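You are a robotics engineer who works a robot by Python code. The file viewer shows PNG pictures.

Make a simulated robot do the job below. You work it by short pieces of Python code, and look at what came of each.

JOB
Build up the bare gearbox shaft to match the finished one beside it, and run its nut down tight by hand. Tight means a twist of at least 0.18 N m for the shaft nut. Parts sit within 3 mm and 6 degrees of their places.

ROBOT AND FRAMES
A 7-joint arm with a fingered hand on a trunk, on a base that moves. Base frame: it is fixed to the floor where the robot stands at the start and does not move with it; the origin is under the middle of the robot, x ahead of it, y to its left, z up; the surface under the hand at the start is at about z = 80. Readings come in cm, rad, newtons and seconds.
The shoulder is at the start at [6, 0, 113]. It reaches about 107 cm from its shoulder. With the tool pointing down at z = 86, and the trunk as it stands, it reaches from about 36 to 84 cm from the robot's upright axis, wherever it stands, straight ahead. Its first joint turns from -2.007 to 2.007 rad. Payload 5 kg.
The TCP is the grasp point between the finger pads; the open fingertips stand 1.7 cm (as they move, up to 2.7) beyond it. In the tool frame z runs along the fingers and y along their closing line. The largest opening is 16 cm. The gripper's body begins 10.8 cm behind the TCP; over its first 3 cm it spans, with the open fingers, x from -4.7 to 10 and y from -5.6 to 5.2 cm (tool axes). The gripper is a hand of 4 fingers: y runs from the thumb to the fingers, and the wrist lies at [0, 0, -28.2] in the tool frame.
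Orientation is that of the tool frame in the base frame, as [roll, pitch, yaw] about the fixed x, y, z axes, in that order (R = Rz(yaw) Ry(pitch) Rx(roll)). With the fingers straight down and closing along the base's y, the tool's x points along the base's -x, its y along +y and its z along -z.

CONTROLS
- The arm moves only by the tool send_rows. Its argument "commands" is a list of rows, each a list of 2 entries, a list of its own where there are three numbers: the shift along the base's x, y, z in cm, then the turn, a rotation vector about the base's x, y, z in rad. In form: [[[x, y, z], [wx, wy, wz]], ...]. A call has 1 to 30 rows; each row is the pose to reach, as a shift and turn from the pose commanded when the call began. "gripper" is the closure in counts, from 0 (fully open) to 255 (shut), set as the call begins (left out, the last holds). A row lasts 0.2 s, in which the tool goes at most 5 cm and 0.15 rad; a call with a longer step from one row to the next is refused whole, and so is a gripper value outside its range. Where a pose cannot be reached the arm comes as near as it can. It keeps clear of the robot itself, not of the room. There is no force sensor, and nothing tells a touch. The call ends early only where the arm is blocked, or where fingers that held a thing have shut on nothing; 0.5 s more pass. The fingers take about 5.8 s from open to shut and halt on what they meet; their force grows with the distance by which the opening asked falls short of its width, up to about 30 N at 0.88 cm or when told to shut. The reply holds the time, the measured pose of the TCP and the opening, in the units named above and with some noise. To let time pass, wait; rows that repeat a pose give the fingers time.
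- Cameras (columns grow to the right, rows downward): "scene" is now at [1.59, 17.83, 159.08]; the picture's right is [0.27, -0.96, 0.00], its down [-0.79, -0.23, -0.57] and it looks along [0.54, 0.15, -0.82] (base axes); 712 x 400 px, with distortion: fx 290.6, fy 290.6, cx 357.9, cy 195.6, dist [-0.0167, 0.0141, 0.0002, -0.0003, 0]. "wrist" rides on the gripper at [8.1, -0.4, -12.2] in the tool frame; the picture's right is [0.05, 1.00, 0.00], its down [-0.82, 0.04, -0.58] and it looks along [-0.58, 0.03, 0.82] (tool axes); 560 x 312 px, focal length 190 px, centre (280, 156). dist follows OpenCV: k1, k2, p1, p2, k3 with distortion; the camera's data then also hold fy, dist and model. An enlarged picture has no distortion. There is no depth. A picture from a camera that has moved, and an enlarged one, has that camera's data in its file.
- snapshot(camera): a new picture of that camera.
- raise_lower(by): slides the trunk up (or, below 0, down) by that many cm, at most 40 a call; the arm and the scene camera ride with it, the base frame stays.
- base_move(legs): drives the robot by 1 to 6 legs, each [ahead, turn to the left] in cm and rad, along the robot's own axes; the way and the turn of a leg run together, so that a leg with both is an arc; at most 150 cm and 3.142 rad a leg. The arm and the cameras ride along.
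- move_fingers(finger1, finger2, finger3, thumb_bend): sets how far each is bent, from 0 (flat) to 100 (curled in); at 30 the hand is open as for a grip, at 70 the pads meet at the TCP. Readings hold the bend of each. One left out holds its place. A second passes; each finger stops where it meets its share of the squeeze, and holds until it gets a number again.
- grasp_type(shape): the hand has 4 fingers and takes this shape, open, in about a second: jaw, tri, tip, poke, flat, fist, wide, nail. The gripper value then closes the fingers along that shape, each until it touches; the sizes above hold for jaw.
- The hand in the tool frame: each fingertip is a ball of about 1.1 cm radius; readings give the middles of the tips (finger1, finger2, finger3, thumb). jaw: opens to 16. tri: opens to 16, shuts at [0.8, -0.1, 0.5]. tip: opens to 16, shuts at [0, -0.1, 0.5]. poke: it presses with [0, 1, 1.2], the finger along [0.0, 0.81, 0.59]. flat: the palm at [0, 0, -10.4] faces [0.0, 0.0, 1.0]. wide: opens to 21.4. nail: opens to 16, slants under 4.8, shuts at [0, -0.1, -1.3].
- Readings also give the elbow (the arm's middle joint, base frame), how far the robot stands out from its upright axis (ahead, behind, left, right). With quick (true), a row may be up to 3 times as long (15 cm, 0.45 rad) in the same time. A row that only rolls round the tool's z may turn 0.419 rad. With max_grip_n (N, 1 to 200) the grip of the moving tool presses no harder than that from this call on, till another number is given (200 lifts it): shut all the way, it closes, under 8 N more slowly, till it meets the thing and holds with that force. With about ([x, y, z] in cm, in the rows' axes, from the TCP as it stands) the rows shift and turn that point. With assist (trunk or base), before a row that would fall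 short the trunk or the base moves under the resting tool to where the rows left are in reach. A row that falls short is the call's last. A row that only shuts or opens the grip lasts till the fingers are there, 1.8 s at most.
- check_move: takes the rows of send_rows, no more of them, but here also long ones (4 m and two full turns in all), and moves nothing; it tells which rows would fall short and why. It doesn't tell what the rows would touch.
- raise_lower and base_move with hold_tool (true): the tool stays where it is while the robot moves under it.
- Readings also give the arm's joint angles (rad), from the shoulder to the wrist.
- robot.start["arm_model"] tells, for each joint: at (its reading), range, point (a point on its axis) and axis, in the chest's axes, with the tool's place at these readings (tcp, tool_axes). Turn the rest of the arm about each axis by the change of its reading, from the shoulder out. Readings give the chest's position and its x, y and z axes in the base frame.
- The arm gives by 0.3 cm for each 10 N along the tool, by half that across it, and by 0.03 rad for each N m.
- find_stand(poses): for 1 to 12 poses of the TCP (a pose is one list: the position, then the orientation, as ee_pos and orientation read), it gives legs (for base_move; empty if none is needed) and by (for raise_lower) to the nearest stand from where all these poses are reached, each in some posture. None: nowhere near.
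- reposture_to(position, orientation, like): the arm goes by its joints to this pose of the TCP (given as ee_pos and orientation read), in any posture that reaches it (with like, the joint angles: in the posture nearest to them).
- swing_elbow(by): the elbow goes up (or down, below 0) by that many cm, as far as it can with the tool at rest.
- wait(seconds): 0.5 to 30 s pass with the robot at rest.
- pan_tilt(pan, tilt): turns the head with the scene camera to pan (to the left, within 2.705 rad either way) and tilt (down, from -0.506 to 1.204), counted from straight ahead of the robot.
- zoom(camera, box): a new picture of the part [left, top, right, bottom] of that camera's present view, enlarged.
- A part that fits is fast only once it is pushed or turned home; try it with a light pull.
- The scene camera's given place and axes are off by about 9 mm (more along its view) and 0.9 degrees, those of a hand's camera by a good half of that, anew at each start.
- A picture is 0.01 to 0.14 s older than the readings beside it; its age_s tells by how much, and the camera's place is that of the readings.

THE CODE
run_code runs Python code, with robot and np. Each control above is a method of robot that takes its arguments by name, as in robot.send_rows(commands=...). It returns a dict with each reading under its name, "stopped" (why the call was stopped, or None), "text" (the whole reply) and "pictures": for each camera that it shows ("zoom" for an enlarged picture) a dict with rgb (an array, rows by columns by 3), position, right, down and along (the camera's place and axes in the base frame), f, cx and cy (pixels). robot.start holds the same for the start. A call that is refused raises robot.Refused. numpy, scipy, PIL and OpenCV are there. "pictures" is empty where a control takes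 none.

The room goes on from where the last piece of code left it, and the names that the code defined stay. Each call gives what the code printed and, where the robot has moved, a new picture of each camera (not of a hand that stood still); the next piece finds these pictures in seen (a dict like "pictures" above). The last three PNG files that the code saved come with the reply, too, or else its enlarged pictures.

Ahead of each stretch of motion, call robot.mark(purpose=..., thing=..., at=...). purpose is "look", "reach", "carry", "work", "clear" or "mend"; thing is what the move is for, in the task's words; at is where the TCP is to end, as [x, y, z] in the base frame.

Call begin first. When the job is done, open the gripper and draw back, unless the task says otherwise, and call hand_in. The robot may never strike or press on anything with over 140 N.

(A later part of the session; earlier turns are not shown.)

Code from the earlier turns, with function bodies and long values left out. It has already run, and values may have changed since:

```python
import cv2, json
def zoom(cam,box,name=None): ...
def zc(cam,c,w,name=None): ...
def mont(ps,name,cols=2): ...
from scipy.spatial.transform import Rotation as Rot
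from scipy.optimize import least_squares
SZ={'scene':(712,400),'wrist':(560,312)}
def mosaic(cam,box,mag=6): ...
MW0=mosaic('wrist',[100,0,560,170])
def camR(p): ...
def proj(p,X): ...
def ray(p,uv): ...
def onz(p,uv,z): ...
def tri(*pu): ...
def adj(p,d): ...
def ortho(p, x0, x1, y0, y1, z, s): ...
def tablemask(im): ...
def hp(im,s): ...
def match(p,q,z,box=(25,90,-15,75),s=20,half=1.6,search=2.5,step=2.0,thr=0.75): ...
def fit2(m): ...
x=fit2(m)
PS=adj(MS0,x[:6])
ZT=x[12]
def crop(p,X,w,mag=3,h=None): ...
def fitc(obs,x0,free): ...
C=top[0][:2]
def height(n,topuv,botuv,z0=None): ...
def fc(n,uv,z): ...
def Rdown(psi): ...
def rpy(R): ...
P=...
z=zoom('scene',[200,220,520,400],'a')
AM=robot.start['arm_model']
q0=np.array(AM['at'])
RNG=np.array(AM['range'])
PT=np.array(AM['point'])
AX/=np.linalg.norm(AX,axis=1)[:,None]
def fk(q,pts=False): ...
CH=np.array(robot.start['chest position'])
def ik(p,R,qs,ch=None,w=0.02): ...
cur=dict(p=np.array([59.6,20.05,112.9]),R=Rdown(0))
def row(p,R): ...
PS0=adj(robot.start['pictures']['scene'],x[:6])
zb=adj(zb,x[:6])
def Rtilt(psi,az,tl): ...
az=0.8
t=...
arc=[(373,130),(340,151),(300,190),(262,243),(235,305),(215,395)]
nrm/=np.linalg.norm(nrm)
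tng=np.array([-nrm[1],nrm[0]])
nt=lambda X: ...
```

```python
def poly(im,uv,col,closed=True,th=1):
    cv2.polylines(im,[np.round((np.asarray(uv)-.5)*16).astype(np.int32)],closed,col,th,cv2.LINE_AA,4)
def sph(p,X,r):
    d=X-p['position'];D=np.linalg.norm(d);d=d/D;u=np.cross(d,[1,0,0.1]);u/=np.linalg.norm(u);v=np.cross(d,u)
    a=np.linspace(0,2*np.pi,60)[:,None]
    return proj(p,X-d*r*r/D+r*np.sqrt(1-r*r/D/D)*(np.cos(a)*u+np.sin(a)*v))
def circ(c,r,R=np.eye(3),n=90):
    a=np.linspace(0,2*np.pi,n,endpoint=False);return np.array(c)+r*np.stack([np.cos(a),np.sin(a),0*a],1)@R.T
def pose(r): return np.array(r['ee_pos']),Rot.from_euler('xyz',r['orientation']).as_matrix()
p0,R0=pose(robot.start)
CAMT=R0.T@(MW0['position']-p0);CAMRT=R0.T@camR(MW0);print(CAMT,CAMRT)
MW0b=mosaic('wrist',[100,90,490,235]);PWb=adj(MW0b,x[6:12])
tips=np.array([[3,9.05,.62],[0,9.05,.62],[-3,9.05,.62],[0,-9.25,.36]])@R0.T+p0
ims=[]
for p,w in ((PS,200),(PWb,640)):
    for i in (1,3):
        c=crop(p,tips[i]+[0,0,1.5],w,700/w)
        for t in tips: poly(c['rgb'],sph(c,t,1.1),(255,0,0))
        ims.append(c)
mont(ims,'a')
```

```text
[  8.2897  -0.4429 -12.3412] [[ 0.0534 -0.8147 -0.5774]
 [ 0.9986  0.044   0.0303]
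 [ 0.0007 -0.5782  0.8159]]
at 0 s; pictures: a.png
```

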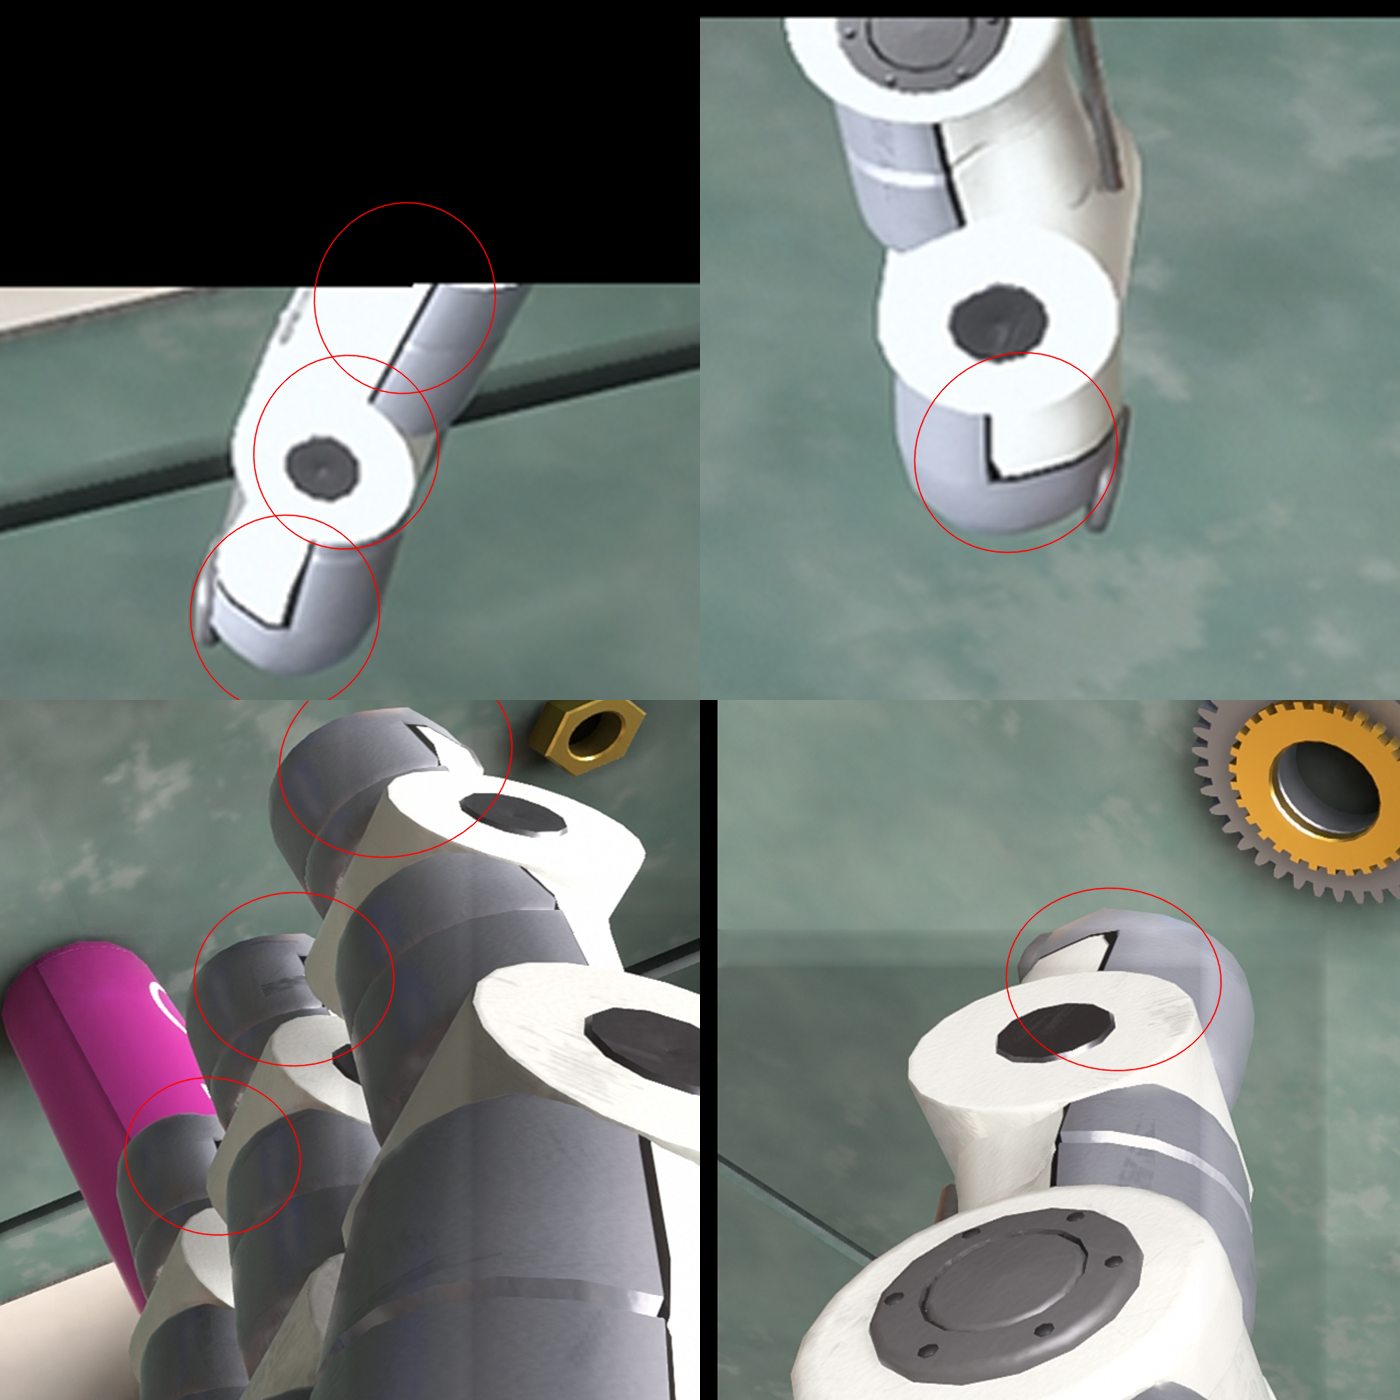

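```python
from scipy.spatial.transform import Slerp
LOG=[]
def path(wps,R=None,v=4.0,a=1.5,w=0.13,blend=6,rwin=(0,1),vend=None):
    """rows along a polyline with rounded corners; the turn is spread over the window rwin of the way"""
    Pw=[cur['p']]+[np.array(p,float) for p in wps];D=[Pw[0]]
    for i in range(1,len(Pw)-1):
        u=Pw[i-1]-Pw[i];v_=Pw[i+1]-Pw[i];lu=np.linalg.norm(u);lv=np.linalg.norm(v_)
        b=blend[i-1] if np.ndim(blend) else blend
        A=Pw[i]+u/lu*min(b,lu*(.5 if i>1 else .95));B=Pw[i]+v_/lv*min(b,lv*(.5 if i<len(Pw)-2 else .95))
        for t in np.linspace(0,1,20): D.append((1-t)**2*A+2*t*(1-t)*Pw[i]+t*t*B)
    D.append(Pw[-1]);D=np.array(D);s=np.r_[0,np.cumsum(np.linalg.norm(np.diff(D,axis=0),axis=1))];L=max(s[-1],1e-9)
    R=cur['R'] if R is None else R
    rv=Rot.from_matrix(R@cur['R'].T).as_rotvec()
    for n in range(1,31):
        ramp=max(1,v/a);i=np.arange(n)+.5;sp=np.minimum(1,np.minimum((i+.5)/ramp,(n-i+.5)/ramp));u=np.cumsum(sp)/sp.sum()
        ur=np.clip((u-rwin[0])/(rwin[1]-rwin[0]),0,1)
        du=np.diff(np.r_[0,u])
        if du.max()*L<=v and du[0]*L<=a*1.01 and np.diff(np.r_[0,ur]).max()*np.linalg.norm(rv)<=w: break
    return [(np.array([np.interp(t*L,s,D[:,j]) for j in range(3)]),Rot.from_rotvec(rv*tr).as_matrix()@cur['R']) for t,tr in zip(u,ur)]
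def show(r):
    p,R=pose(r)
    print('t',r['time'],'stopped',r['stopped'],'| cmd',cur['p'].round(2),'meas',p,'rot err',Rot.from_matrix(R@cur['R'].T).as_rotvec().round(3),'open',r['opening'])
    print('  tips',r['fingertips'],'bend',r['bend'],'q',r['joint angles'],'chest',r['chest position'])
def send(poses,**kw):
    global last
    r=robot.send_rows(commands=[row(p,R) for p,R in poses],**kw)
    cur['p'],cur['R']=np.array(poses[-1][0],float),poses[-1][1]
    last=r;LOG.append(dict(cmd=(cur['p'].copy(),cur['R'].copy()),**{a:b for a,b in r.items() if a!='pictures'}))
    show(r)
    if r['stopped'] or 'short' in r['text']: print(r['text'])
    return r
VIEWS=[]
def view(cam,box,mag=6,tag=''):
    M=mosaic(cam,box,mag);M.update(tag=tag,log=len(LOG)-1,cmd=(cur['p'].copy(),cur['R'].copy()));VIEWS.append(M);return M
LOG.append(dict(cmd=(cur['p'].copy(),cur['R'].copy()),**{a:b for a,b in robot.start.items() if a!='pictures'}))
MS0w=view('scene',[200,85,510,320],tag='start')
robot.mark(purpose='reach',thing='large gear',at=[70.5,0.1,82.9])
r=send(path([[70.4,0.1,101],[70.4,0.1,89]],blend=10),gripper=45)
print(r['text'])
```

```text
t 2.7 stopped None | cmd [70.4  0.1 89. ] meas [70.48  0.12 89.1 ] rot err [ 0.003 -0.    -0.001] open 12.91
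  tips [[2.96, 7.53, 0.71], [-0.04, 7.53, 0.64], [-2.97, 7.67, 0.66], [-0.07, -7.76, 0.38]] bend [37.0, 37.0, 37.0, 38.0] q [-0.009, 0.794, -0.01, 1.408, -0.288, 1.1, -1.871] chest [-0.01, -0.11, 113.09]
time: 2.7
ee_pos: [70.48, 0.12, 89.1]
orientation: [3.139, 0.0, 3.141]
opening: 12.91
shape: jaw
bend: [37.0, 37.0, 37.0, 38.0]
fingertips: [[2.96, 7.53, 0.71], [-0.04, 7.53, 0.64], [-2.97, 7.67, 0.66], [-0.07, -7.76, 0.38]]
joint angles: [-0.009, 0.794, -0.01, 1.408, -0.288, 1.1, -1.871]
elbow: [36.57, 0.27, 137.18]
joints allow a turn about the tool's z of: [6.283, -1.396]
trunk travel left (down, up): [-73.9, 25.1]
robot x, y, heading: [-0.21, 0.19, -0.0]
stands out: [76.1, 30.2, 34.5, 34.5]
chest position: [-0.01, -0.11, 113.09]
chest axes: [[1.0, 0.0, 0.0], [0.0, 1.0, 0.0], [0.0, 0.0, 1.0]]
head pan, tilt: [0.278, 0.969]
at 3 s; pictures: scene, wrist, 124_zoom.png, 125_zoom.png, 126_zoom.png
```

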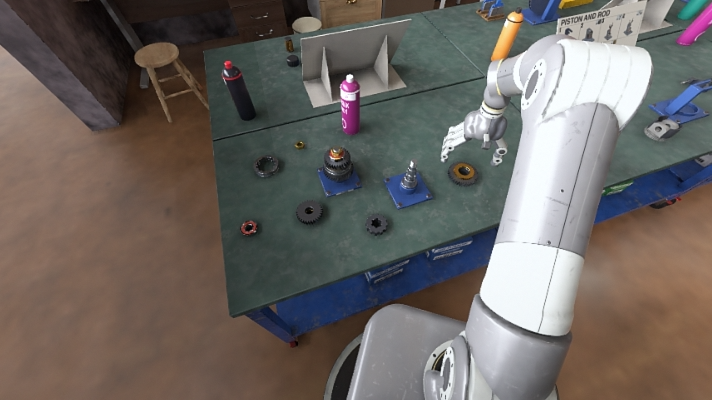

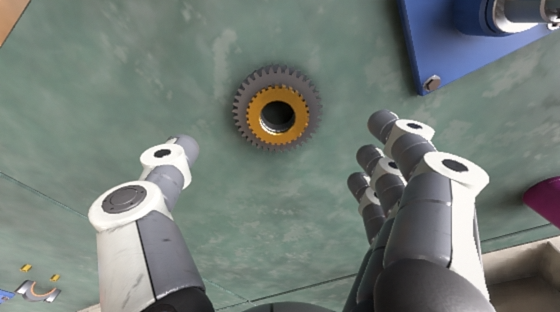

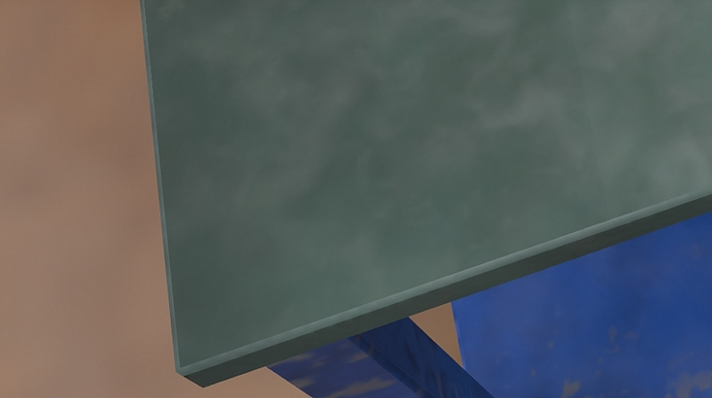

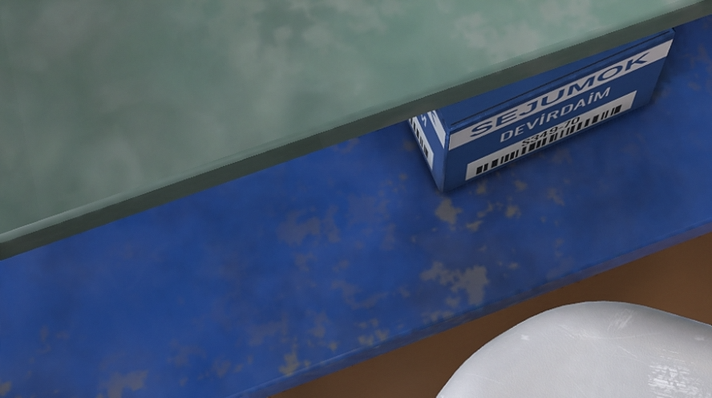

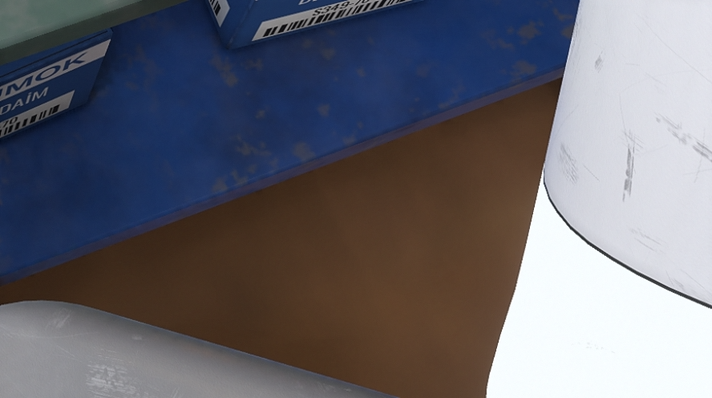

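```python
V1=view('wrist',[60,0,560,235],4,'pre gear1');V1s=view('scene',[380,90,520,220],6,'pre gear1')
print(V1['position'],camR(V1),V1s['position'],V1s['along'])
REF=adj(MS0w,x[:6]);XW=x[6:12].copy();XS=x[:6].copy()
def localize(V,ref=None,init=None,box=None,search=1.0,verbose=True,step=1.5):
    ref=ref or REF
    q=init or adj(V,XW if V['cam']=='wrist' else XS)
    if box is None:
        h,w=V['rgb'].shape[:2];c=onz(q,[(0,0),(w,0),(0,h),(w,h)],ZT)
        box=(max(20,c[:,0].min()),min(100,c[:,0].max()),max(-15,c[:,1].min()),min(85,c[:,1].max()))
    for it in range(2):
        m=match(ref,q,ZT,box=box,search=search if it==0 else .3,step=step)
        X=onz(ref,m[:,:2],ZT);sc=np.linalg.norm(X-q['position'],axis=1)[:,None]/q['f']
        s=least_squares(lambda d:((proj(adj(q,d),X)-m[:,2:4])*sc).ravel()/0.02,np.zeros(6),loss='cauchy' if it else 'soft_l1',x_scale=[1,1,1,.02,.02,.02])
        q=adj(q,s.x)
    q['m']=m
    if verbose: print(V.get('tag'),len(m),'res',round(np.median(np.abs(s.fun))*.02,4),'sd',(np.sqrt(np.diag(np.linalg.inv(s.jac.T@s.jac)))).round(4),'\n  d pos',(q['position']-V['position']).round(3),'d rot',Rot.from_matrix(camR(q)@camR(V).T).as_rotvec().round(4))
    return q
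L0=localize(MW0);L1=localize(V1);L1s=localize(V1s)
for L,l in((L0,LOG[0]),(L1,LOG[1])):
    pf,Rf=fk(l['joint angles']);pf=pf+l['chest position']
    print('fk',pf,Rot.from_matrix(Rf@l['cmd'][1].T).as_rotvec(),'cam-cmd',l['cmd'][1].T@(L['position']-l['cmd'][0]),'cam-fk',Rf.T@(L['position']-pf))
tips=np.array(last['fingertips'])@cur['R'].T+cur['p']
c=crop(L1,[70.4,0,86],1400,1,700);c_=crop(adj(V1s,XS),[70.4,0,86],500,2,400)
for cc in(c,c_):
    for t in tips: poly(cc['rgb'],sph(cc,t,1.1),(255,0,0))
    poly(cc['rgb'],proj(cc,circ([70.45,.12,82.38],3.43)),(0,255,0));poly(cc['rgb'],proj(cc,circ([70.45,.12,81.8],4.95)),(0,255,0))
mont([c,c_],'a',1)
```

```text
[ 62.14  -0.25 101.27] [[-0.0516  0.8152  0.5769]
 [ 0.9987  0.0431  0.0285]
 [-0.0017  0.5776 -0.8163]] [  1.58  17.82 159.08] [ 0.5446  0.1547 -0.8243]
None 554 res 0.01 sd [0.0061 0.0113 0.0036 0.0002 0.0001 0.0001] 
  d pos [0.058 0.149 0.117] d rot [ 0.0001  0.005  -0.0027]
pre gear1 210 res 0.0078 sd [0.0088 0.0113 0.0055 0.0004 0.0003 0.0001] 
  d pos [-0.099  0.088  0.186] d rot [ 0.0042  0.0039 -0.0003]
pre gear1 391 res 0.0058 sd [0.0233 0.0221 0.0138 0.0002 0.0002 0.0001] 
  d pos [-0.063 -0.34  -0.166] d rot [0.0005 0.0091 0.0002]
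fk [ 59.6249  19.9567 112.9928] [ 0.0006 -0.001   0.0001] cam-cmd [  8.2016  -0.2508 -12.3574] cam-fk [  8.2144  -0.1491 -12.2728]
fk [70.4199  0.0593 89.2269] [ 0.0007 -0.0003 -0.0009] cam-cmd [  8.3592  -0.2619 -12.4564] cam-fk [  8.3749  -0.2206 -12.2325]
at 3 s; pictures: a.png
```

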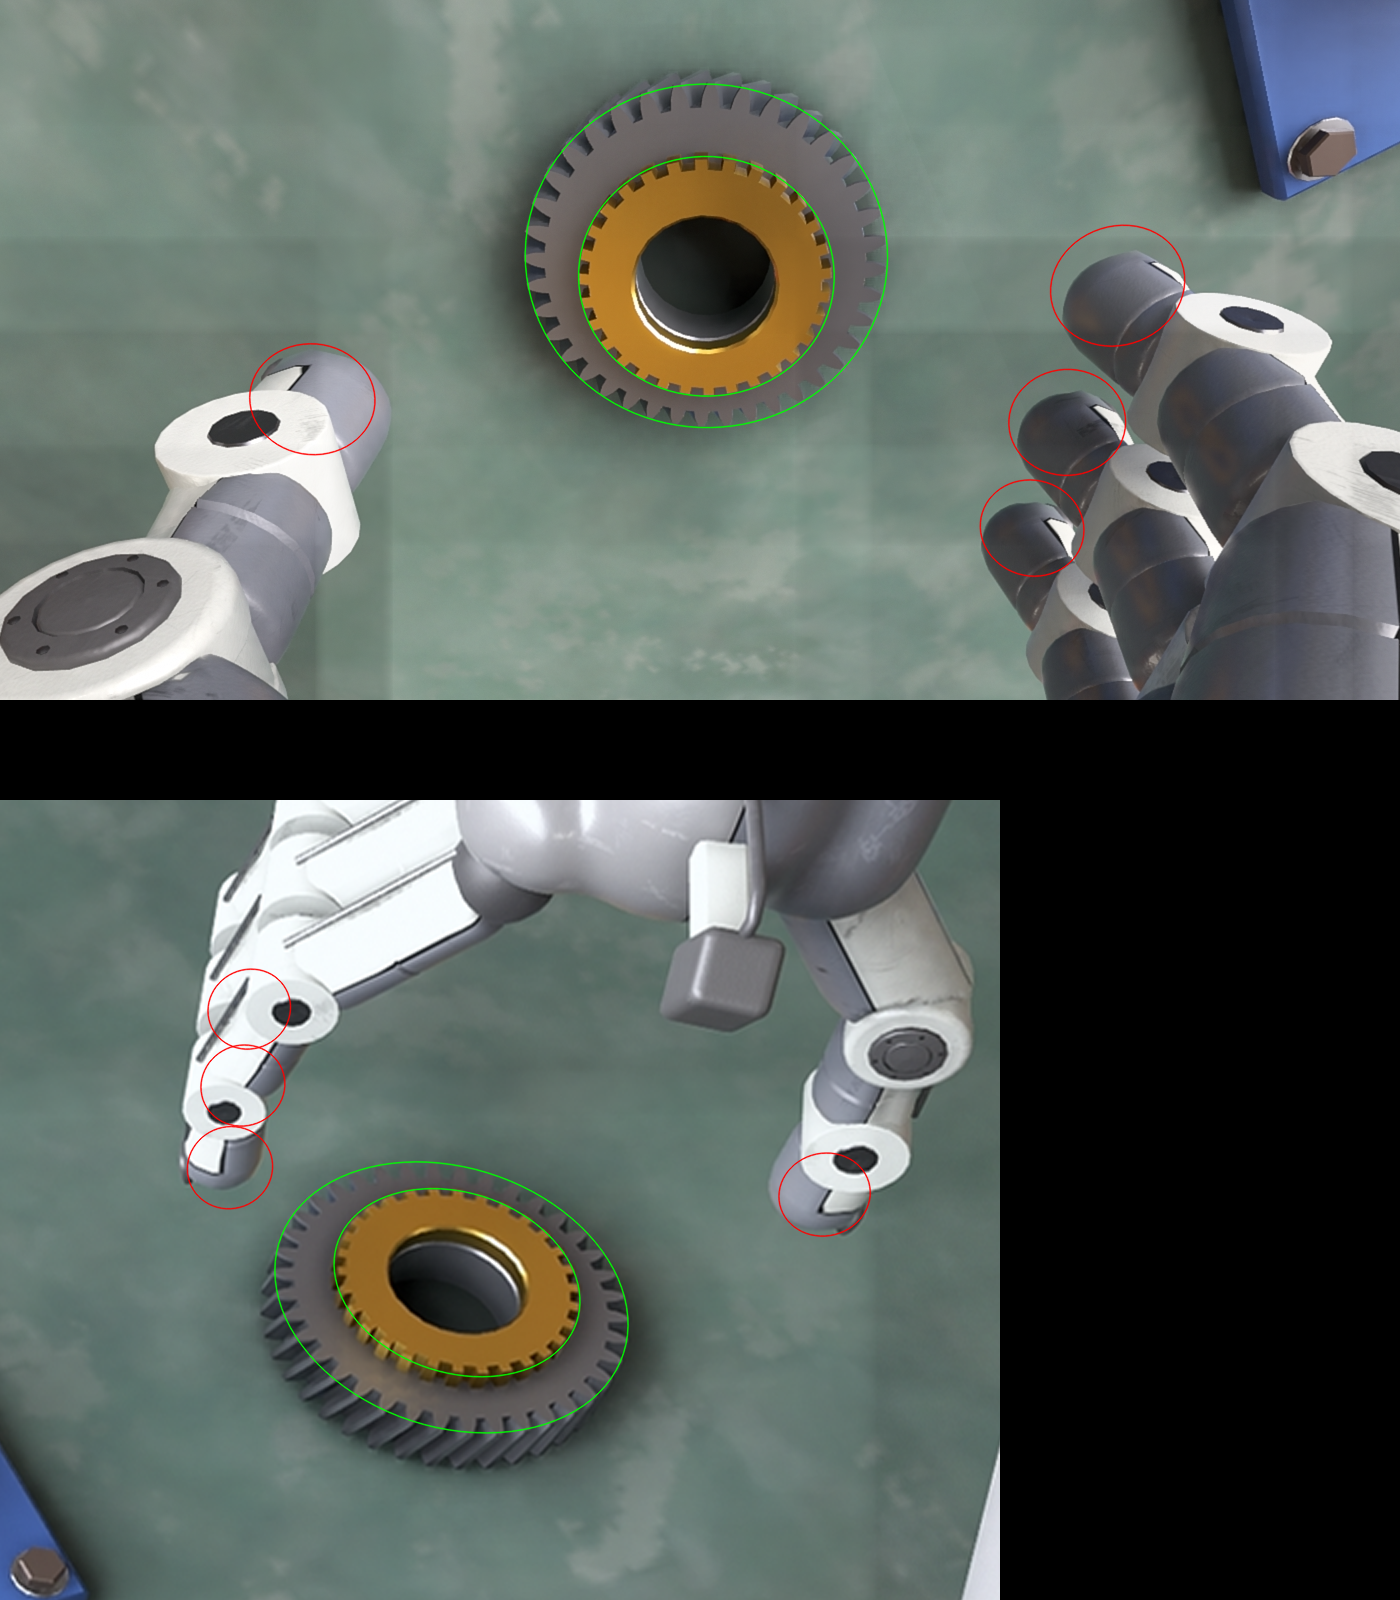

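```python
def zat(L,X,mag=6):
    """fresh zoom of the camera of the localized view L, centred on X"""
    cam=L['cam'];b=seen[cam] if cam in seen else robot.start['pictures'][cam];q=dict(L);q.update(f=b['f'],cx=b['cx'],cy=b['cy'])
    p=zc(cam,proj(q,X),SZ[cam][0]/mag);q.update(rgb=p['rgb'].copy(),f=p['f'],cx=p['cx'],cy=p['cy']);return q
a_=[zat(L1,tips[i]+[0,0,1.0],5) for i in (0,2,3)]+[zat(L1s,tips[i]+[0,0,1.2]) for i in (0,3)]
cs_=[crop(p,tips[i]+[0,0,1.0],w,640/w,w*.75) for p,i,w in zip(a_,(0,2,3,0,3),(400,400,400,120,120))]
mont(cs_,'a',3)
```

```text
at 3 s; pictures: a.png
```

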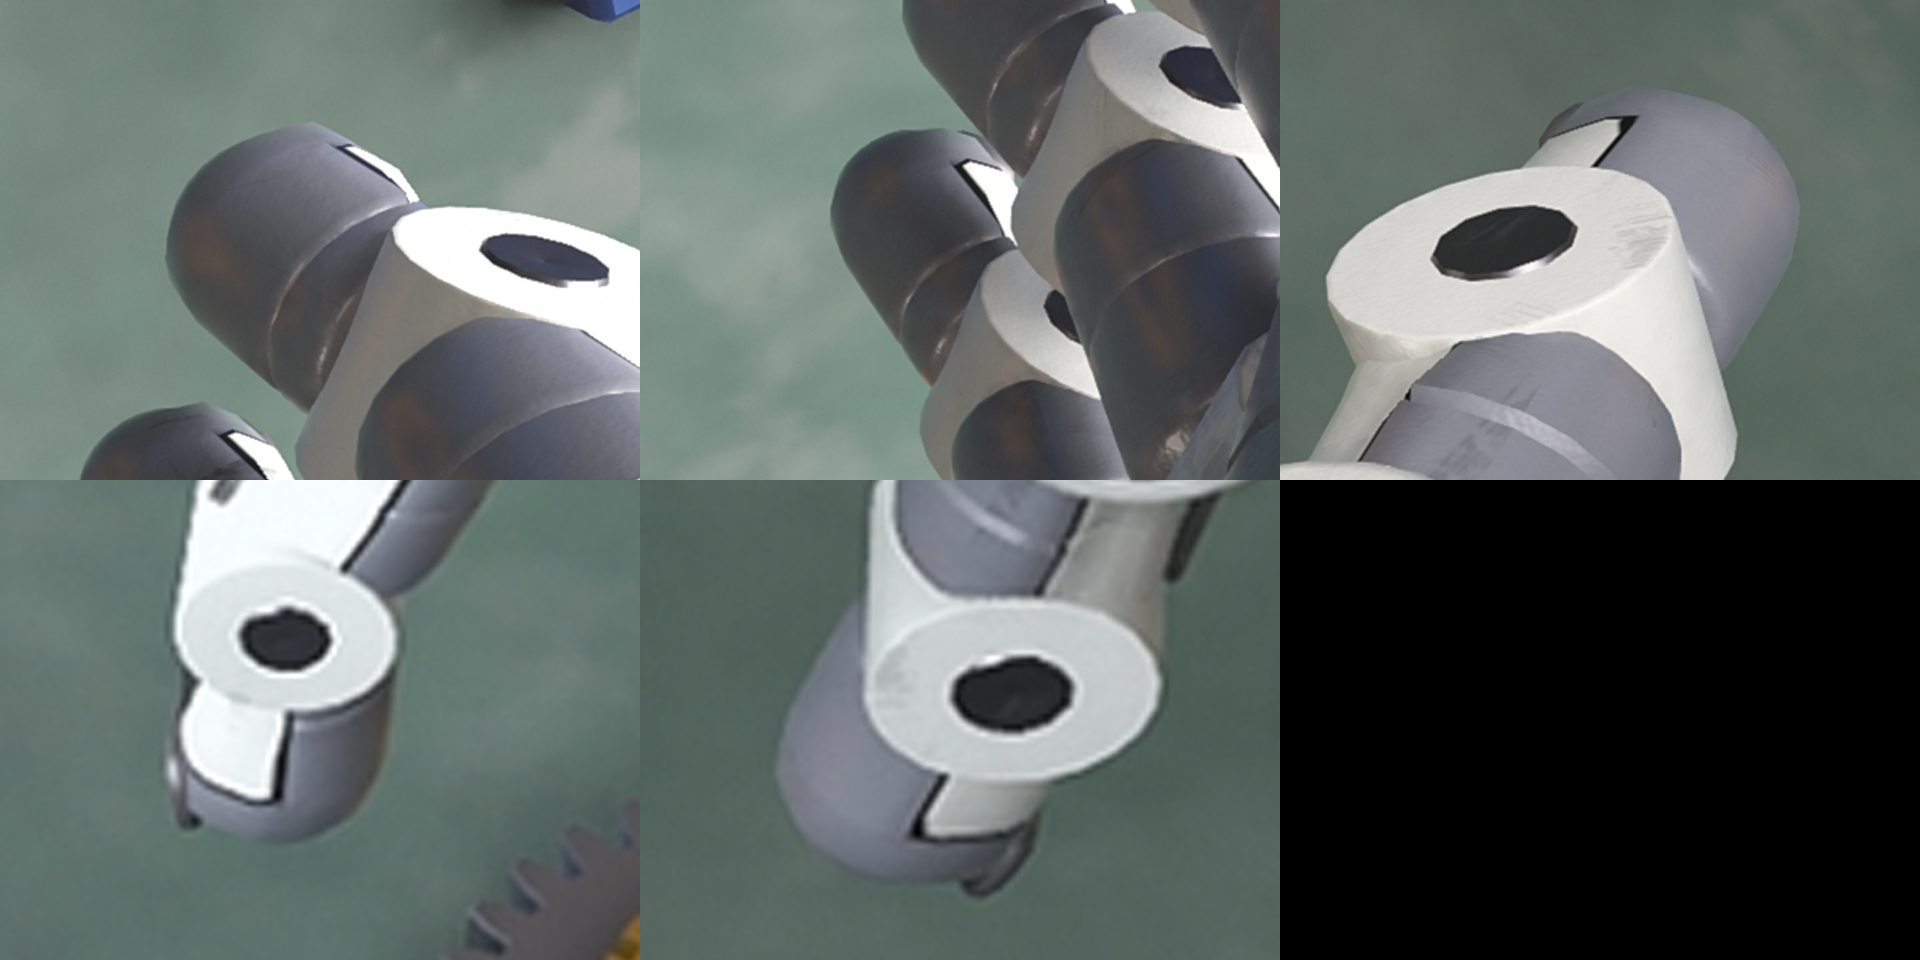

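```python
O=[np.array([640*(i%3),480*(i//3)]) for i in range(6)]
def T2(i,a,j,b): X=tri((cs_[i],np.array(a)-O[i]),(cs_[j],np.array(b)-O[j]));return X[0].round(2),(cur['R'].T@(X[0]-cur['p'])).round(2),X[1]
print('f1 cap',T2(0,(545,257),3,(285,641)));print('f1 corner',T2(0,(336,146),3,(281,802)))
print('th cap',T2(2,(1505,238),4,(1012,696)));print('th corner',T2(2,(1637,117),4,(912,837)))
# parallax finger1/finger3 corner
d1=ray(cs_[0],(336,146));d3=ray(cs_[1],np.array((953,163))-O[1]);print(d1/d1[2],d3/d3[2],'depth',6/abs(d1[0]/d1[2]-d3[0]/d3[2]))
def fits(obs,X0,r=None):
    def res(v):
        return np.concatenate([np.linalg.norm(np.cross(ray(p,np.array(uv)-o_),v[:3]+sh-p['position']),axis=1)-(r or v[3]) for p,uv,o_,sh in obs])
    s=least_squares(res,np.r_[X0,1.1]);return (cur['R'].T@(s.x[:3]-cur['p'])).round(2),s.x[3].round(2),np.abs(s.fun).max().round(3)
ob=[(cs_[0],[(167,255),(178,200),(215,158),(265,132),(315,124)],O[0],0),(cs_[1],[(831,210),(842,170),(875,142),(915,129),(950,129)],O[1],np.array([6,.1,0])),(cs_[3],[(388,740),(368,800),(325,832),(280,843),(230,833)],O[3],0)]
print(fits(ob,tips[0]),fits(ob,tips[0],1.1))
ob=[(cs_[2],[(1800,205),(1775,145),(1725,105),(1660,87)],O[2],0),(cs_[4],[(777,765),(800,835),(850,872),(900,884)],O[4],0)]
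print(fits(ob,tips[3]),fits(ob,tips[3],1.3))
```

```text
f1 cap (array([66.77,  8.34, 90.95]), array([ 3.63,  8.24, -1.95]), [array([1.2, 2.6]), array([0.3, 2.2])])
f1 corner (array([66.82,  7.83, 88.66]), array([3.58, 7.73, 0.34]), [array([0.6, 1.1]), array([0.3, 1. ])])
th cap (array([69.5 , -7.58, 91.01]), array([ 0.9 , -7.68, -2.01]), [array([-1.4,  1.8]), array([-1.4,  1.4])])
th corner (array([69.62, -7.49, 88.76]), array([ 0.78, -7.59,  0.24]), [array([-1.6,  1.1]), array([-1.7,  1. ])])
[-0.3725 -0.6239  1.    ] [-0.8444 -0.6196  1.    ] depth 12.714373679462126
(array([2.48, 7.78, 0.62]), np.float64(1.06), np.float64(0.087)) (array([2.45, 7.81, 0.61]), np.float64(1.1), np.float64(0.084))
(array([-0.36, -7.63,  0.27]), np.float64(1.27), np.float64(0.021)) (array([-0.37, -7.65,  0.25]), np.float64(1.1), np.float64(0.024))
at 3 s; pictures: none, as the robot has not moved
```

```python
OFF=np.array([0.43,0.13,0.05]) # map = command + OFF
robot.mark(purpose='reach',thing='large gear',at=[70.0,0.0,81.95])
r=send(path([[70.03,-0.02,81.95]],v=2.5,a=1.0),gripper=66)
r=send([(cur['p'],cur['R'])],gripper=255)
```

```text
t 4.2 stopped None | cmd [70.03 -0.02 81.95] meas [70.14  0.02 81.92] rot err [ 0.003 -0.    -0.001] open 11.67
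  tips [[2.99, 6.94, 0.6], [0.04, 6.93, 0.69], [-3.05, 6.89, 0.71], [-0.05, -7.21, 0.54]] bend [41.0, 41.0, 41.0, 41.0] q [-0.014, 0.895, -0.021, 1.428, -0.232, 0.956, -1.838] chest [-0.01, -0.12, 113.09]
t 6.5 stopped None | cmd [70.03 -0.02 81.95] meas [70.03  0.01 81.98] rot err [ 0.004 -0.    -0.001] open 8.6
  tips [[2.98, 5.09, 0.66], [0.06, 5.76, 0.61], [-2.95, 4.97, 0.61], [-0.03, -5.84, 0.41]] bend [50.0, 47.0, 51.0, 48.0] q [-0.012, 0.895, -0.019, 1.429, -0.23, 0.955, -1.84] chest [-0.0, -0.12, 113.09]
at 6 s; pictures: scene, wrist
```

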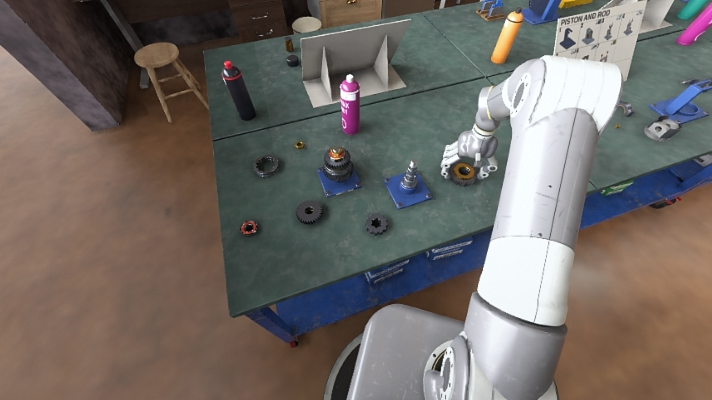

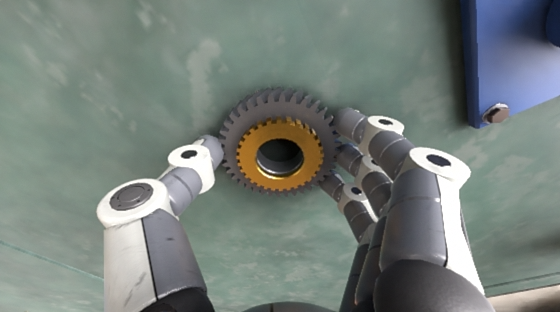

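```python
V2=view('wrist',[60,0,500,225],4,'grip gear1');L2=localize(V2)
def ingrip(L): print('  cam in cmd frame',(L['cmd'][1].T@(L['position']-L['cmd'][0])).round(3),Rot.from_matrix(L['cmd'][1].T@camR(L)@CAMRT.T).as_rotvec().round(4))
L0['cmd']=LOG[0]['cmd']
for L in(L0,L1,L2): ingrip(L)
G2=zat(L2,[70.45,.12,82],2.6)
robot.mark(purpose='carry',thing='large gear',at=[58.9,16.95,86.6])
r=send(path([[70.03,-0.02,99.5],[58.9,16.95,99.5],[58.9,16.95,97.3]],blend=[9,2],a=1.2))
V3=view('wrist',[60,0,500,225],4,'gear1 over shaft');L3=localize(V3);ingrip(L3)
G3=zat(L3,[*C,97.3],2.6)
mont([G2,G3],'a')
```

```text
grip gear1 21 res 0.0122 sd [0.0576 0.0268 0.0112 0.0014 0.003  0.0014] 
  d pos [-0.06   0.046  0.352] d rot [ 0.0051  0.0043 -0.0027]
  cam in cmd frame [  8.202  -0.251 -12.357] [-0.0027  0.005   0.0033]
  cam in cmd frame [  8.359  -0.262 -12.456] [-0.0032  0.0046  0.0021]
  cam in cmd frame [  8.35   -0.394 -12.452] [-0.0064  0.0049  0.0046]
t 9.4 stopped None | cmd [58.9  16.95 97.3 ] meas [58.95 16.88 97.14] rot err [ 0.001 -0.    -0.001] open 8.6
  tips [[2.98, 5.09, 0.66], [0.06, 5.76, 0.61], [-2.95, 4.97, 0.61], [-0.03, -5.84, 0.41]] bend [50.0, 47.0, 51.0, 48.0] q [-0.305, 0.482, 0.005, 1.719, -0.302, 1.101, -1.555] chest [0.04, -0.09, 113.06]
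gear1 over shaft 237 res 0.0091 sd [0.0058 0.0078 0.0027 0.0002 0.0001 0.0001] 
  d pos [0.022 0.128 0.056] d rot [ 0.0005  0.0045 -0.0011]
  cam in cmd frame [  8.208  -0.322 -12.326] [-0.0021  0.0052  0.0036]
at 9 s; pictures: scene, wrist, a.png
```

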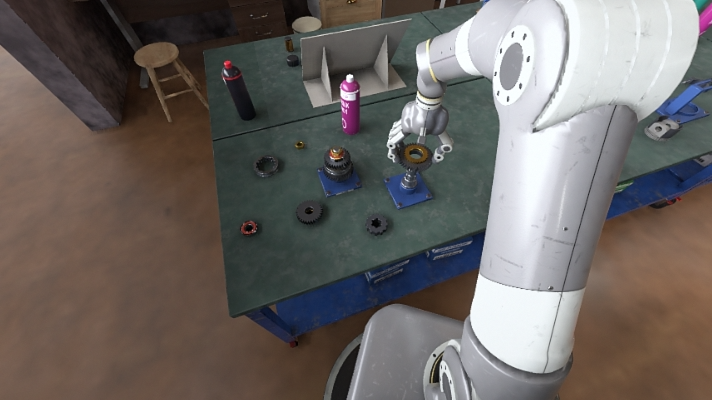

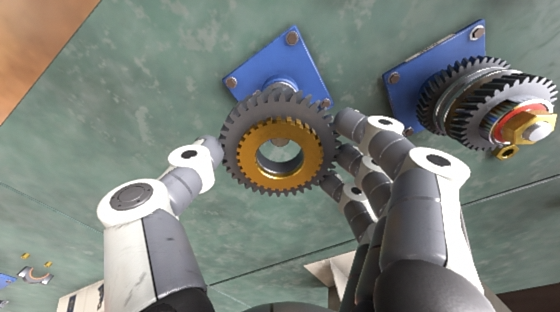

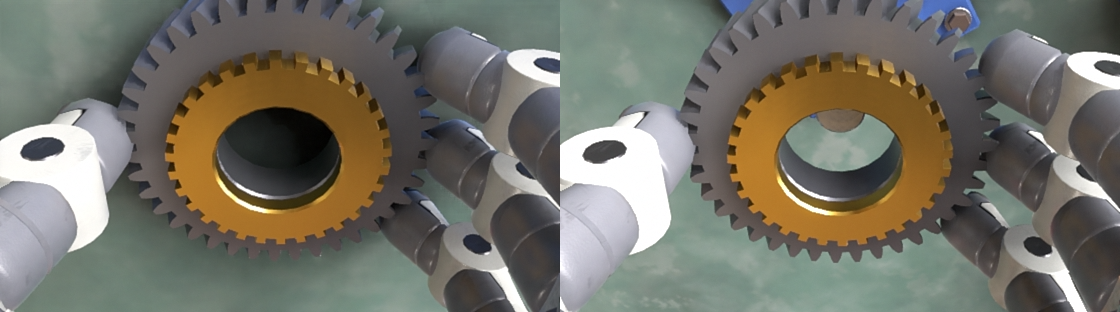

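```python
from scipy.ndimage import map_coordinates,gaussian_filter1d
def edges(p,c,r,R=np.eye(3),rng=0.12,arc=(0,360),n=120,thr=4,sign=0,wv=None):
    a=np.radians(np.linspace(*arc,n,endpoint=False));t=np.linspace(-rng,rng,49)
    X=np.array(c)+((r+t)[None,:,None]*np.stack([np.cos(a),np.sin(a),0*a],1)[:,None,:])@R.T
    uv=proj(p,X);I=np.stack([map_coordinates(p['rgb'][...,k].astype(np.float32),[uv[...,1]-.5,uv[...,0]-.5],order=1) for k in range(3)],-1)
    px=np.linalg.norm(uv[:,1]-uv[:,0],axis=1)
    G=gaussian_filter1d(I,max(1,.6/px.mean()),axis=1,order=1,mode='nearest')/px[:,None,None]
    g=np.linalg.norm(G,axis=2) if wv is None else G@np.array(wv,float)
    out=[]
    for i in range(n):
        j=g[i].argmax()
        if 2<j<46 and g[i,j]>thr:
            d=.5*(g[i,j-1]-g[i,j+1])/(g[i,j-1]-2*g[i,j]+g[i,j+1]-1e-9);out.append(uv[i,j]+d*(uv[i,j+1]-uv[i,j]))
    return np.array(out).reshape(-1,2)
def autoc(ps,x0,free,rng=0.15,draw=True,**kw):
    x=np.array(x0,float)
    for it in range(3):
        obs=[]
        for p in ps:
            p,k2=(p,{}) if isinstance(p,dict) else p
            obs.append((p,edges(p,x[:3],x[3],rng=rng if it<2 else rng*.7,**{**kw,**k2})))
        def res(v):
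            y=x.copy();y[free]=v
            return np.concatenate([(np.linalg.norm(onz(p,uv,y[2])[:,:2]-y[:2],axis=1)-y[3]) for p,uv in obs])/0.015
        s=least_squares(res,x[free],loss='soft_l1' if it==0 else 'cauchy');x[free]=s.x
    global DBG;DBG=[]
    for p,uv in obs:
        w=np.ptp(proj(p,circ(x[:3],x[3])),axis=0).max()*1.4;c=crop(p,x[:3],w,480/w)
        poly(c['rgb'],proj(c,circ(x[:3],x[3])),(0,255,0))
        for u in proj(c,onz(p,uv,x[2])): cv2.circle(c['rgb'],(int(u[0]),int(u[1])),1,(255,0,0),-1)
        DBG.append(c)
    print(x.round(3),'n',len(s.fun),'med',(np.median(np.abs(s.fun))*.015).round(3));return x
D=[]
st=autoc([REF,L0],[*C,94.65,.8],[0,1,2,3]);D+=DBG
sc=autoc([(REF,dict(arc=(100,260))),(L0,dict(arc=(70,290)))],[*C,84.55,2.5],[0,1,2,3],wv=(-1,0,0.8));D+=DBG
V3s=view('scene',[330,110,480,240],6,'gear1 over shaft');L3s=localize(V3s,init=dict(V3s,**{k_:REF[k_] for k_ in('position','right','down','along')}))
gb=autoc([L3s,G3],[*C,97.6,1.98],[0,1,2,3],rng=.25,wv=(1,0,-1),arc=(100,260));D+=DBG
g0=autoc([REF,L1,L0],[70.47,.1,82.35,1.98],[0,1,2,3],rng=.2,wv=(1,0,-1),arc=(100,260));D+=DBG[:2]
mont(D,'a',4)
```

```text
[59.352 17.094 94.585  0.802] n 237 med 0.009
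[59.318 17.113 84.555  2.49 ] n 240 med 0.007
gear1 over shaft 388 res 0.0059 sd [0.0139 0.0144 0.0088 0.0001 0.0001 0.0001] 
  d pos [ 0.007 -0.319 -0.123] d rot [ 0.0004  0.0099 -0.    ]
[59.386 17.09  97.668  1.927] n 240 med 0.005
[70.469  0.08  82.375  1.941] n 360 med 0.01
at 9 s; pictures: a.png
```

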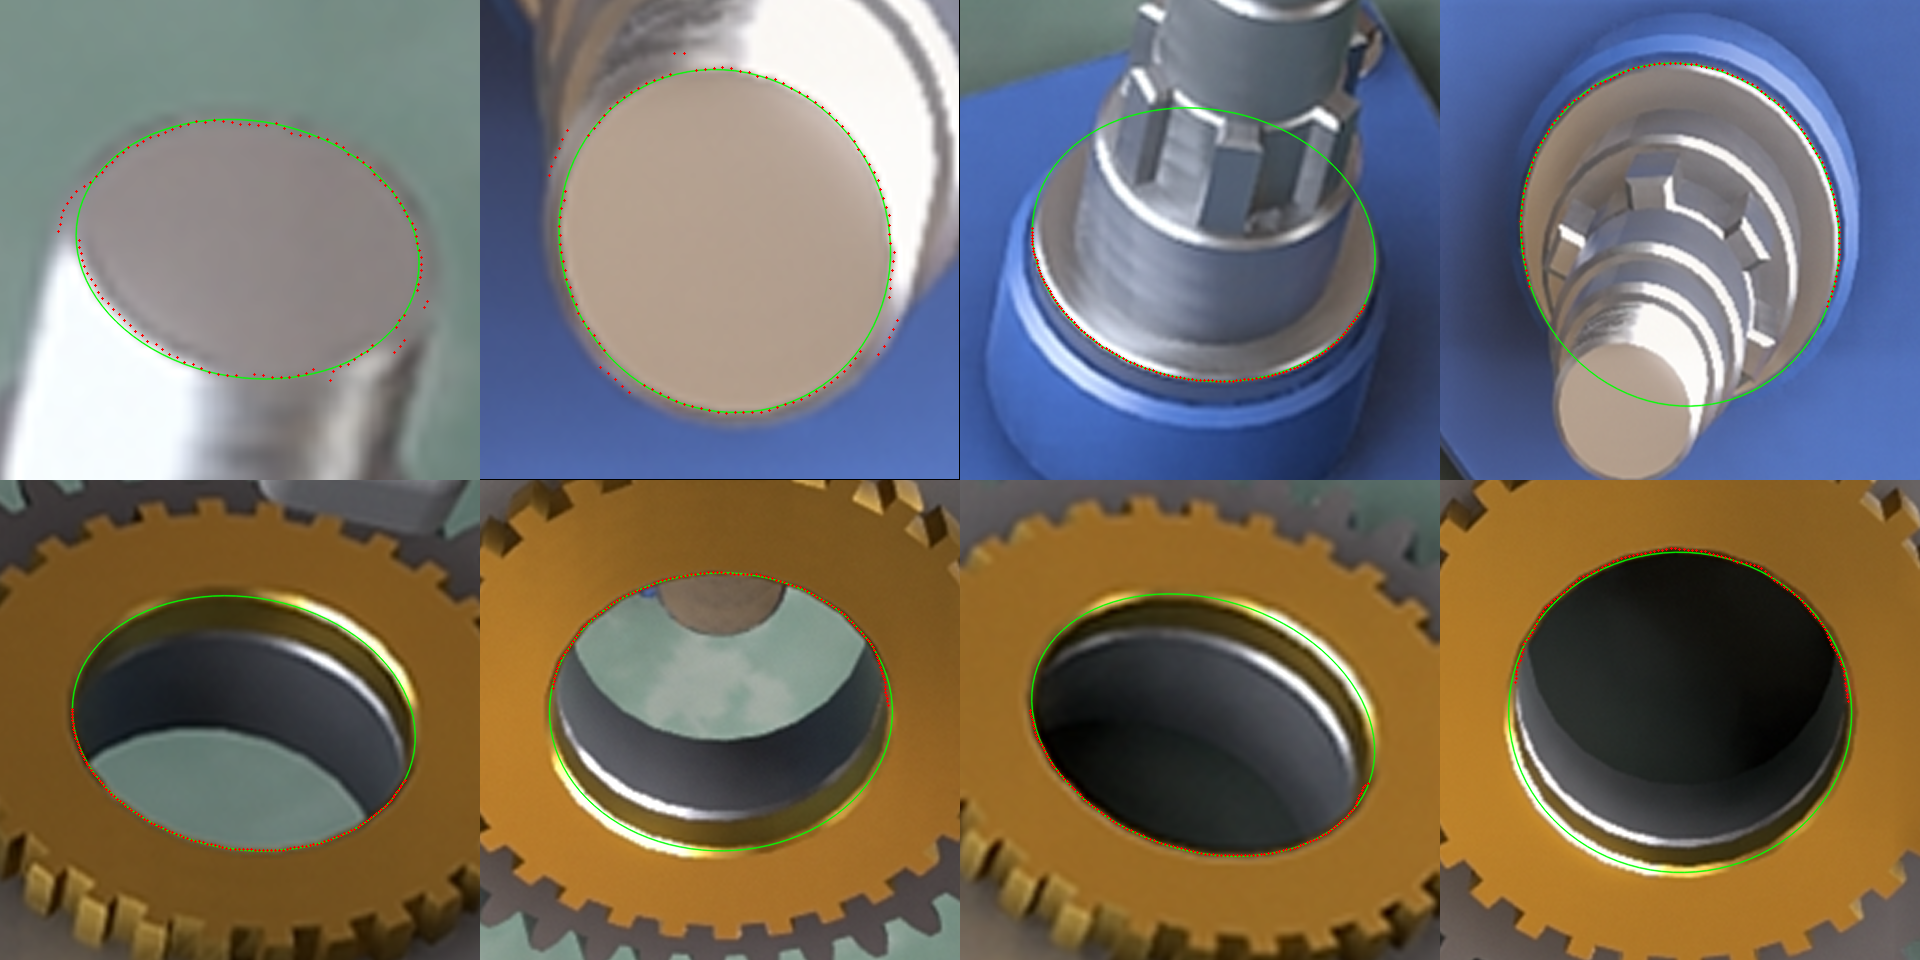

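```python
C=np.array([59.33,17.105])
r=send(path([[58.85,16.96,89.5]],v=2.0,a=0.8))
V4=view('wrist',[60,0,500,225],4,'gear1 above seat');L4=localize(V4);ingrip(L4)
G4=zat(L4,[*C,89.5],3)
def sceneL(prev,tag=''):
    V=view('scene',[330,125,480,250],6,tag);return localize(V,init=dict(V,**{k_:prev[k_] for k_ in('position','right','down','along')}))
L4s=sceneL(L3s)
gb=autoc([L4s,G4],[*C,89.85,1.94],[0,1,2,3],rng=.25,wv=(1,0,-1),arc=(100,260));mont(DBG,'a')
print(L4['position']+camR(L4)@camR(L3).T@(np.array([59.386,17.09,97.668])-L3['position']))
```

```text
t 11.7 stopped None | cmd [58.85 16.96 89.5 ] meas [58.81 16.84 89.59] rot err [ 0.003 -0.    -0.001] open 8.6
  tips [[2.98, 5.09, 0.66], [0.06, 5.76, 0.61], [-2.95, 4.97, 0.61], [-0.03, -5.84, 0.41]] bend [50.0, 47.0, 51.0, 48.0] q [-0.297, 0.593, 0.017, 1.765, -0.255, 0.913, -1.492] chest [0.05, -0.09, 113.06]
gear1 above seat 110 res 0.0129 sd [0.0109 0.0122 0.0047 0.0004 0.0003 0.0002] 
  d pos [-0.107  0.016  0.043] d rot [ 0.0021  0.003  -0.0018]
  cam in cmd frame [  8.237  -0.364 -12.443] [-0.0025  0.0044  0.0029]
 376 res 0.0052 sd [0.0149 0.0153 0.0091 0.0002 0.0002 0.0001] 
  d pos [-0.013 -0.308 -0.127] d rot [0.0003 0.0097 0.0001]
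[59.328 17.067 89.983  1.926] n 240 med 0.008
[59.3154 17.0686 89.9928]
at 12 s; pictures: scene, wrist, a.png
```

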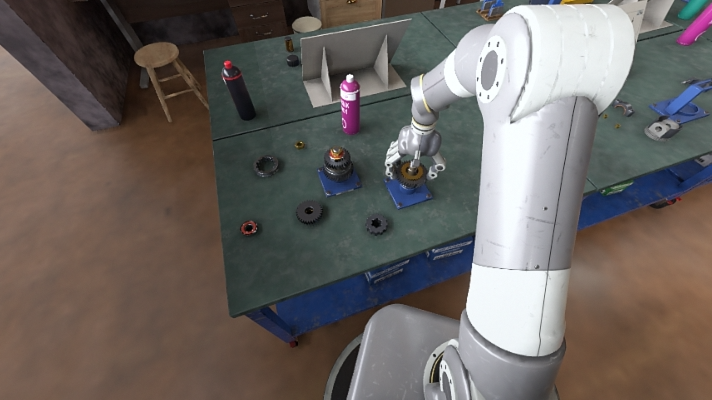

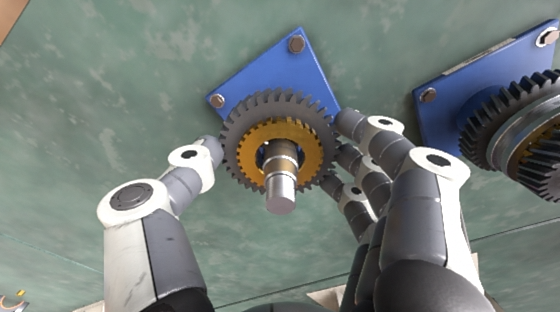

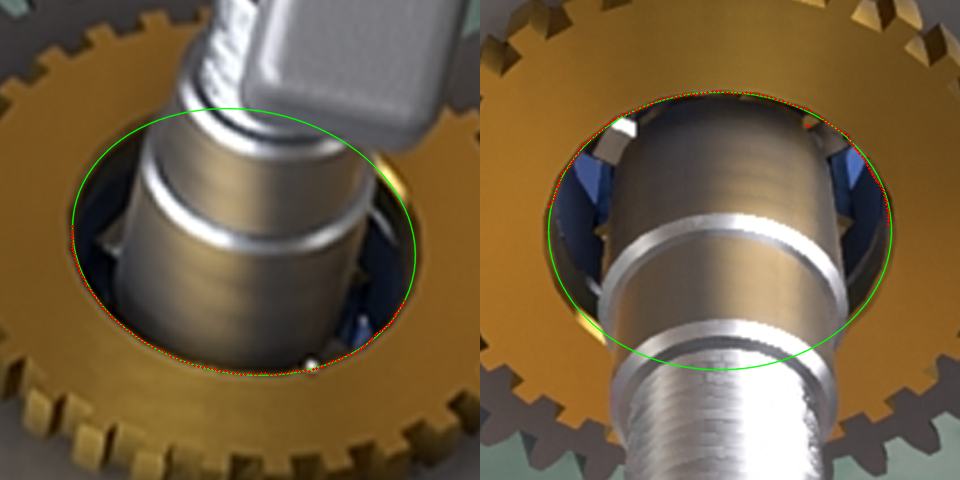

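```python
def carry(La,Lb,X): return Lb['position']+camR(Lb)@camR(La).T@(np.array(X)-La['position'])
r=send(path([[58.86,16.995,86.42]],v=0.6,a=0.4))
V5=view('wrist',[60,0,500,225],4,'gear1 seated');L5=localize(V5);ingrip(L5)
G5=zat(L5,[*C,87.5],3);L5s=sceneL(L4s)
gb=autoc([L5s,G5],[*C,87.0,1.94],[0,1,2,3],rng=.25,wv=(1,0,-1),arc=(100,260));mont(DBG+[G5],'a',3)
print(carry(L3,L5,[59.386,17.09,97.668]))
```

```text
t 13.1 stopped None | cmd [58.86 17.   86.42] meas [58.86 16.97 86.58] rot err [ 0.003 -0.    -0.001] open 8.6
  tips [[2.98, 5.09, 0.66], [0.06, 5.76, 0.61], [-2.95, 4.97, 0.61], [-0.03, -5.84, 0.41]] bend [50.0, 47.0, 51.0, 48.0] q [-0.295, 0.644, 0.021, 1.772, -0.239, 0.846, -1.468] chest [0.02, -0.1, 113.07]
gear1 seated 64 res 0.0118 sd [0.0173 0.0157 0.006  0.0006 0.0006 0.0004] 
  d pos [-0.051  0.026  0.222] d rot [ 0.0017  0.0039 -0.0003]
  cam in cmd frame [  8.271  -0.319 -12.572] [-0.0019  0.0054  0.0034]
 377 res 0.0055 sd [0.0151 0.0159 0.0097 0.0002 0.0002 0.0001] 
  d pos [ 0.001 -0.308 -0.131] d rot [0.0003 0.0098 0.0001]
[59.374 17.121 86.929  1.944] n 240 med 0.007
[59.2796 17.1364 87.0314]
at 13 s; pictures: scene, wrist, a.png
```

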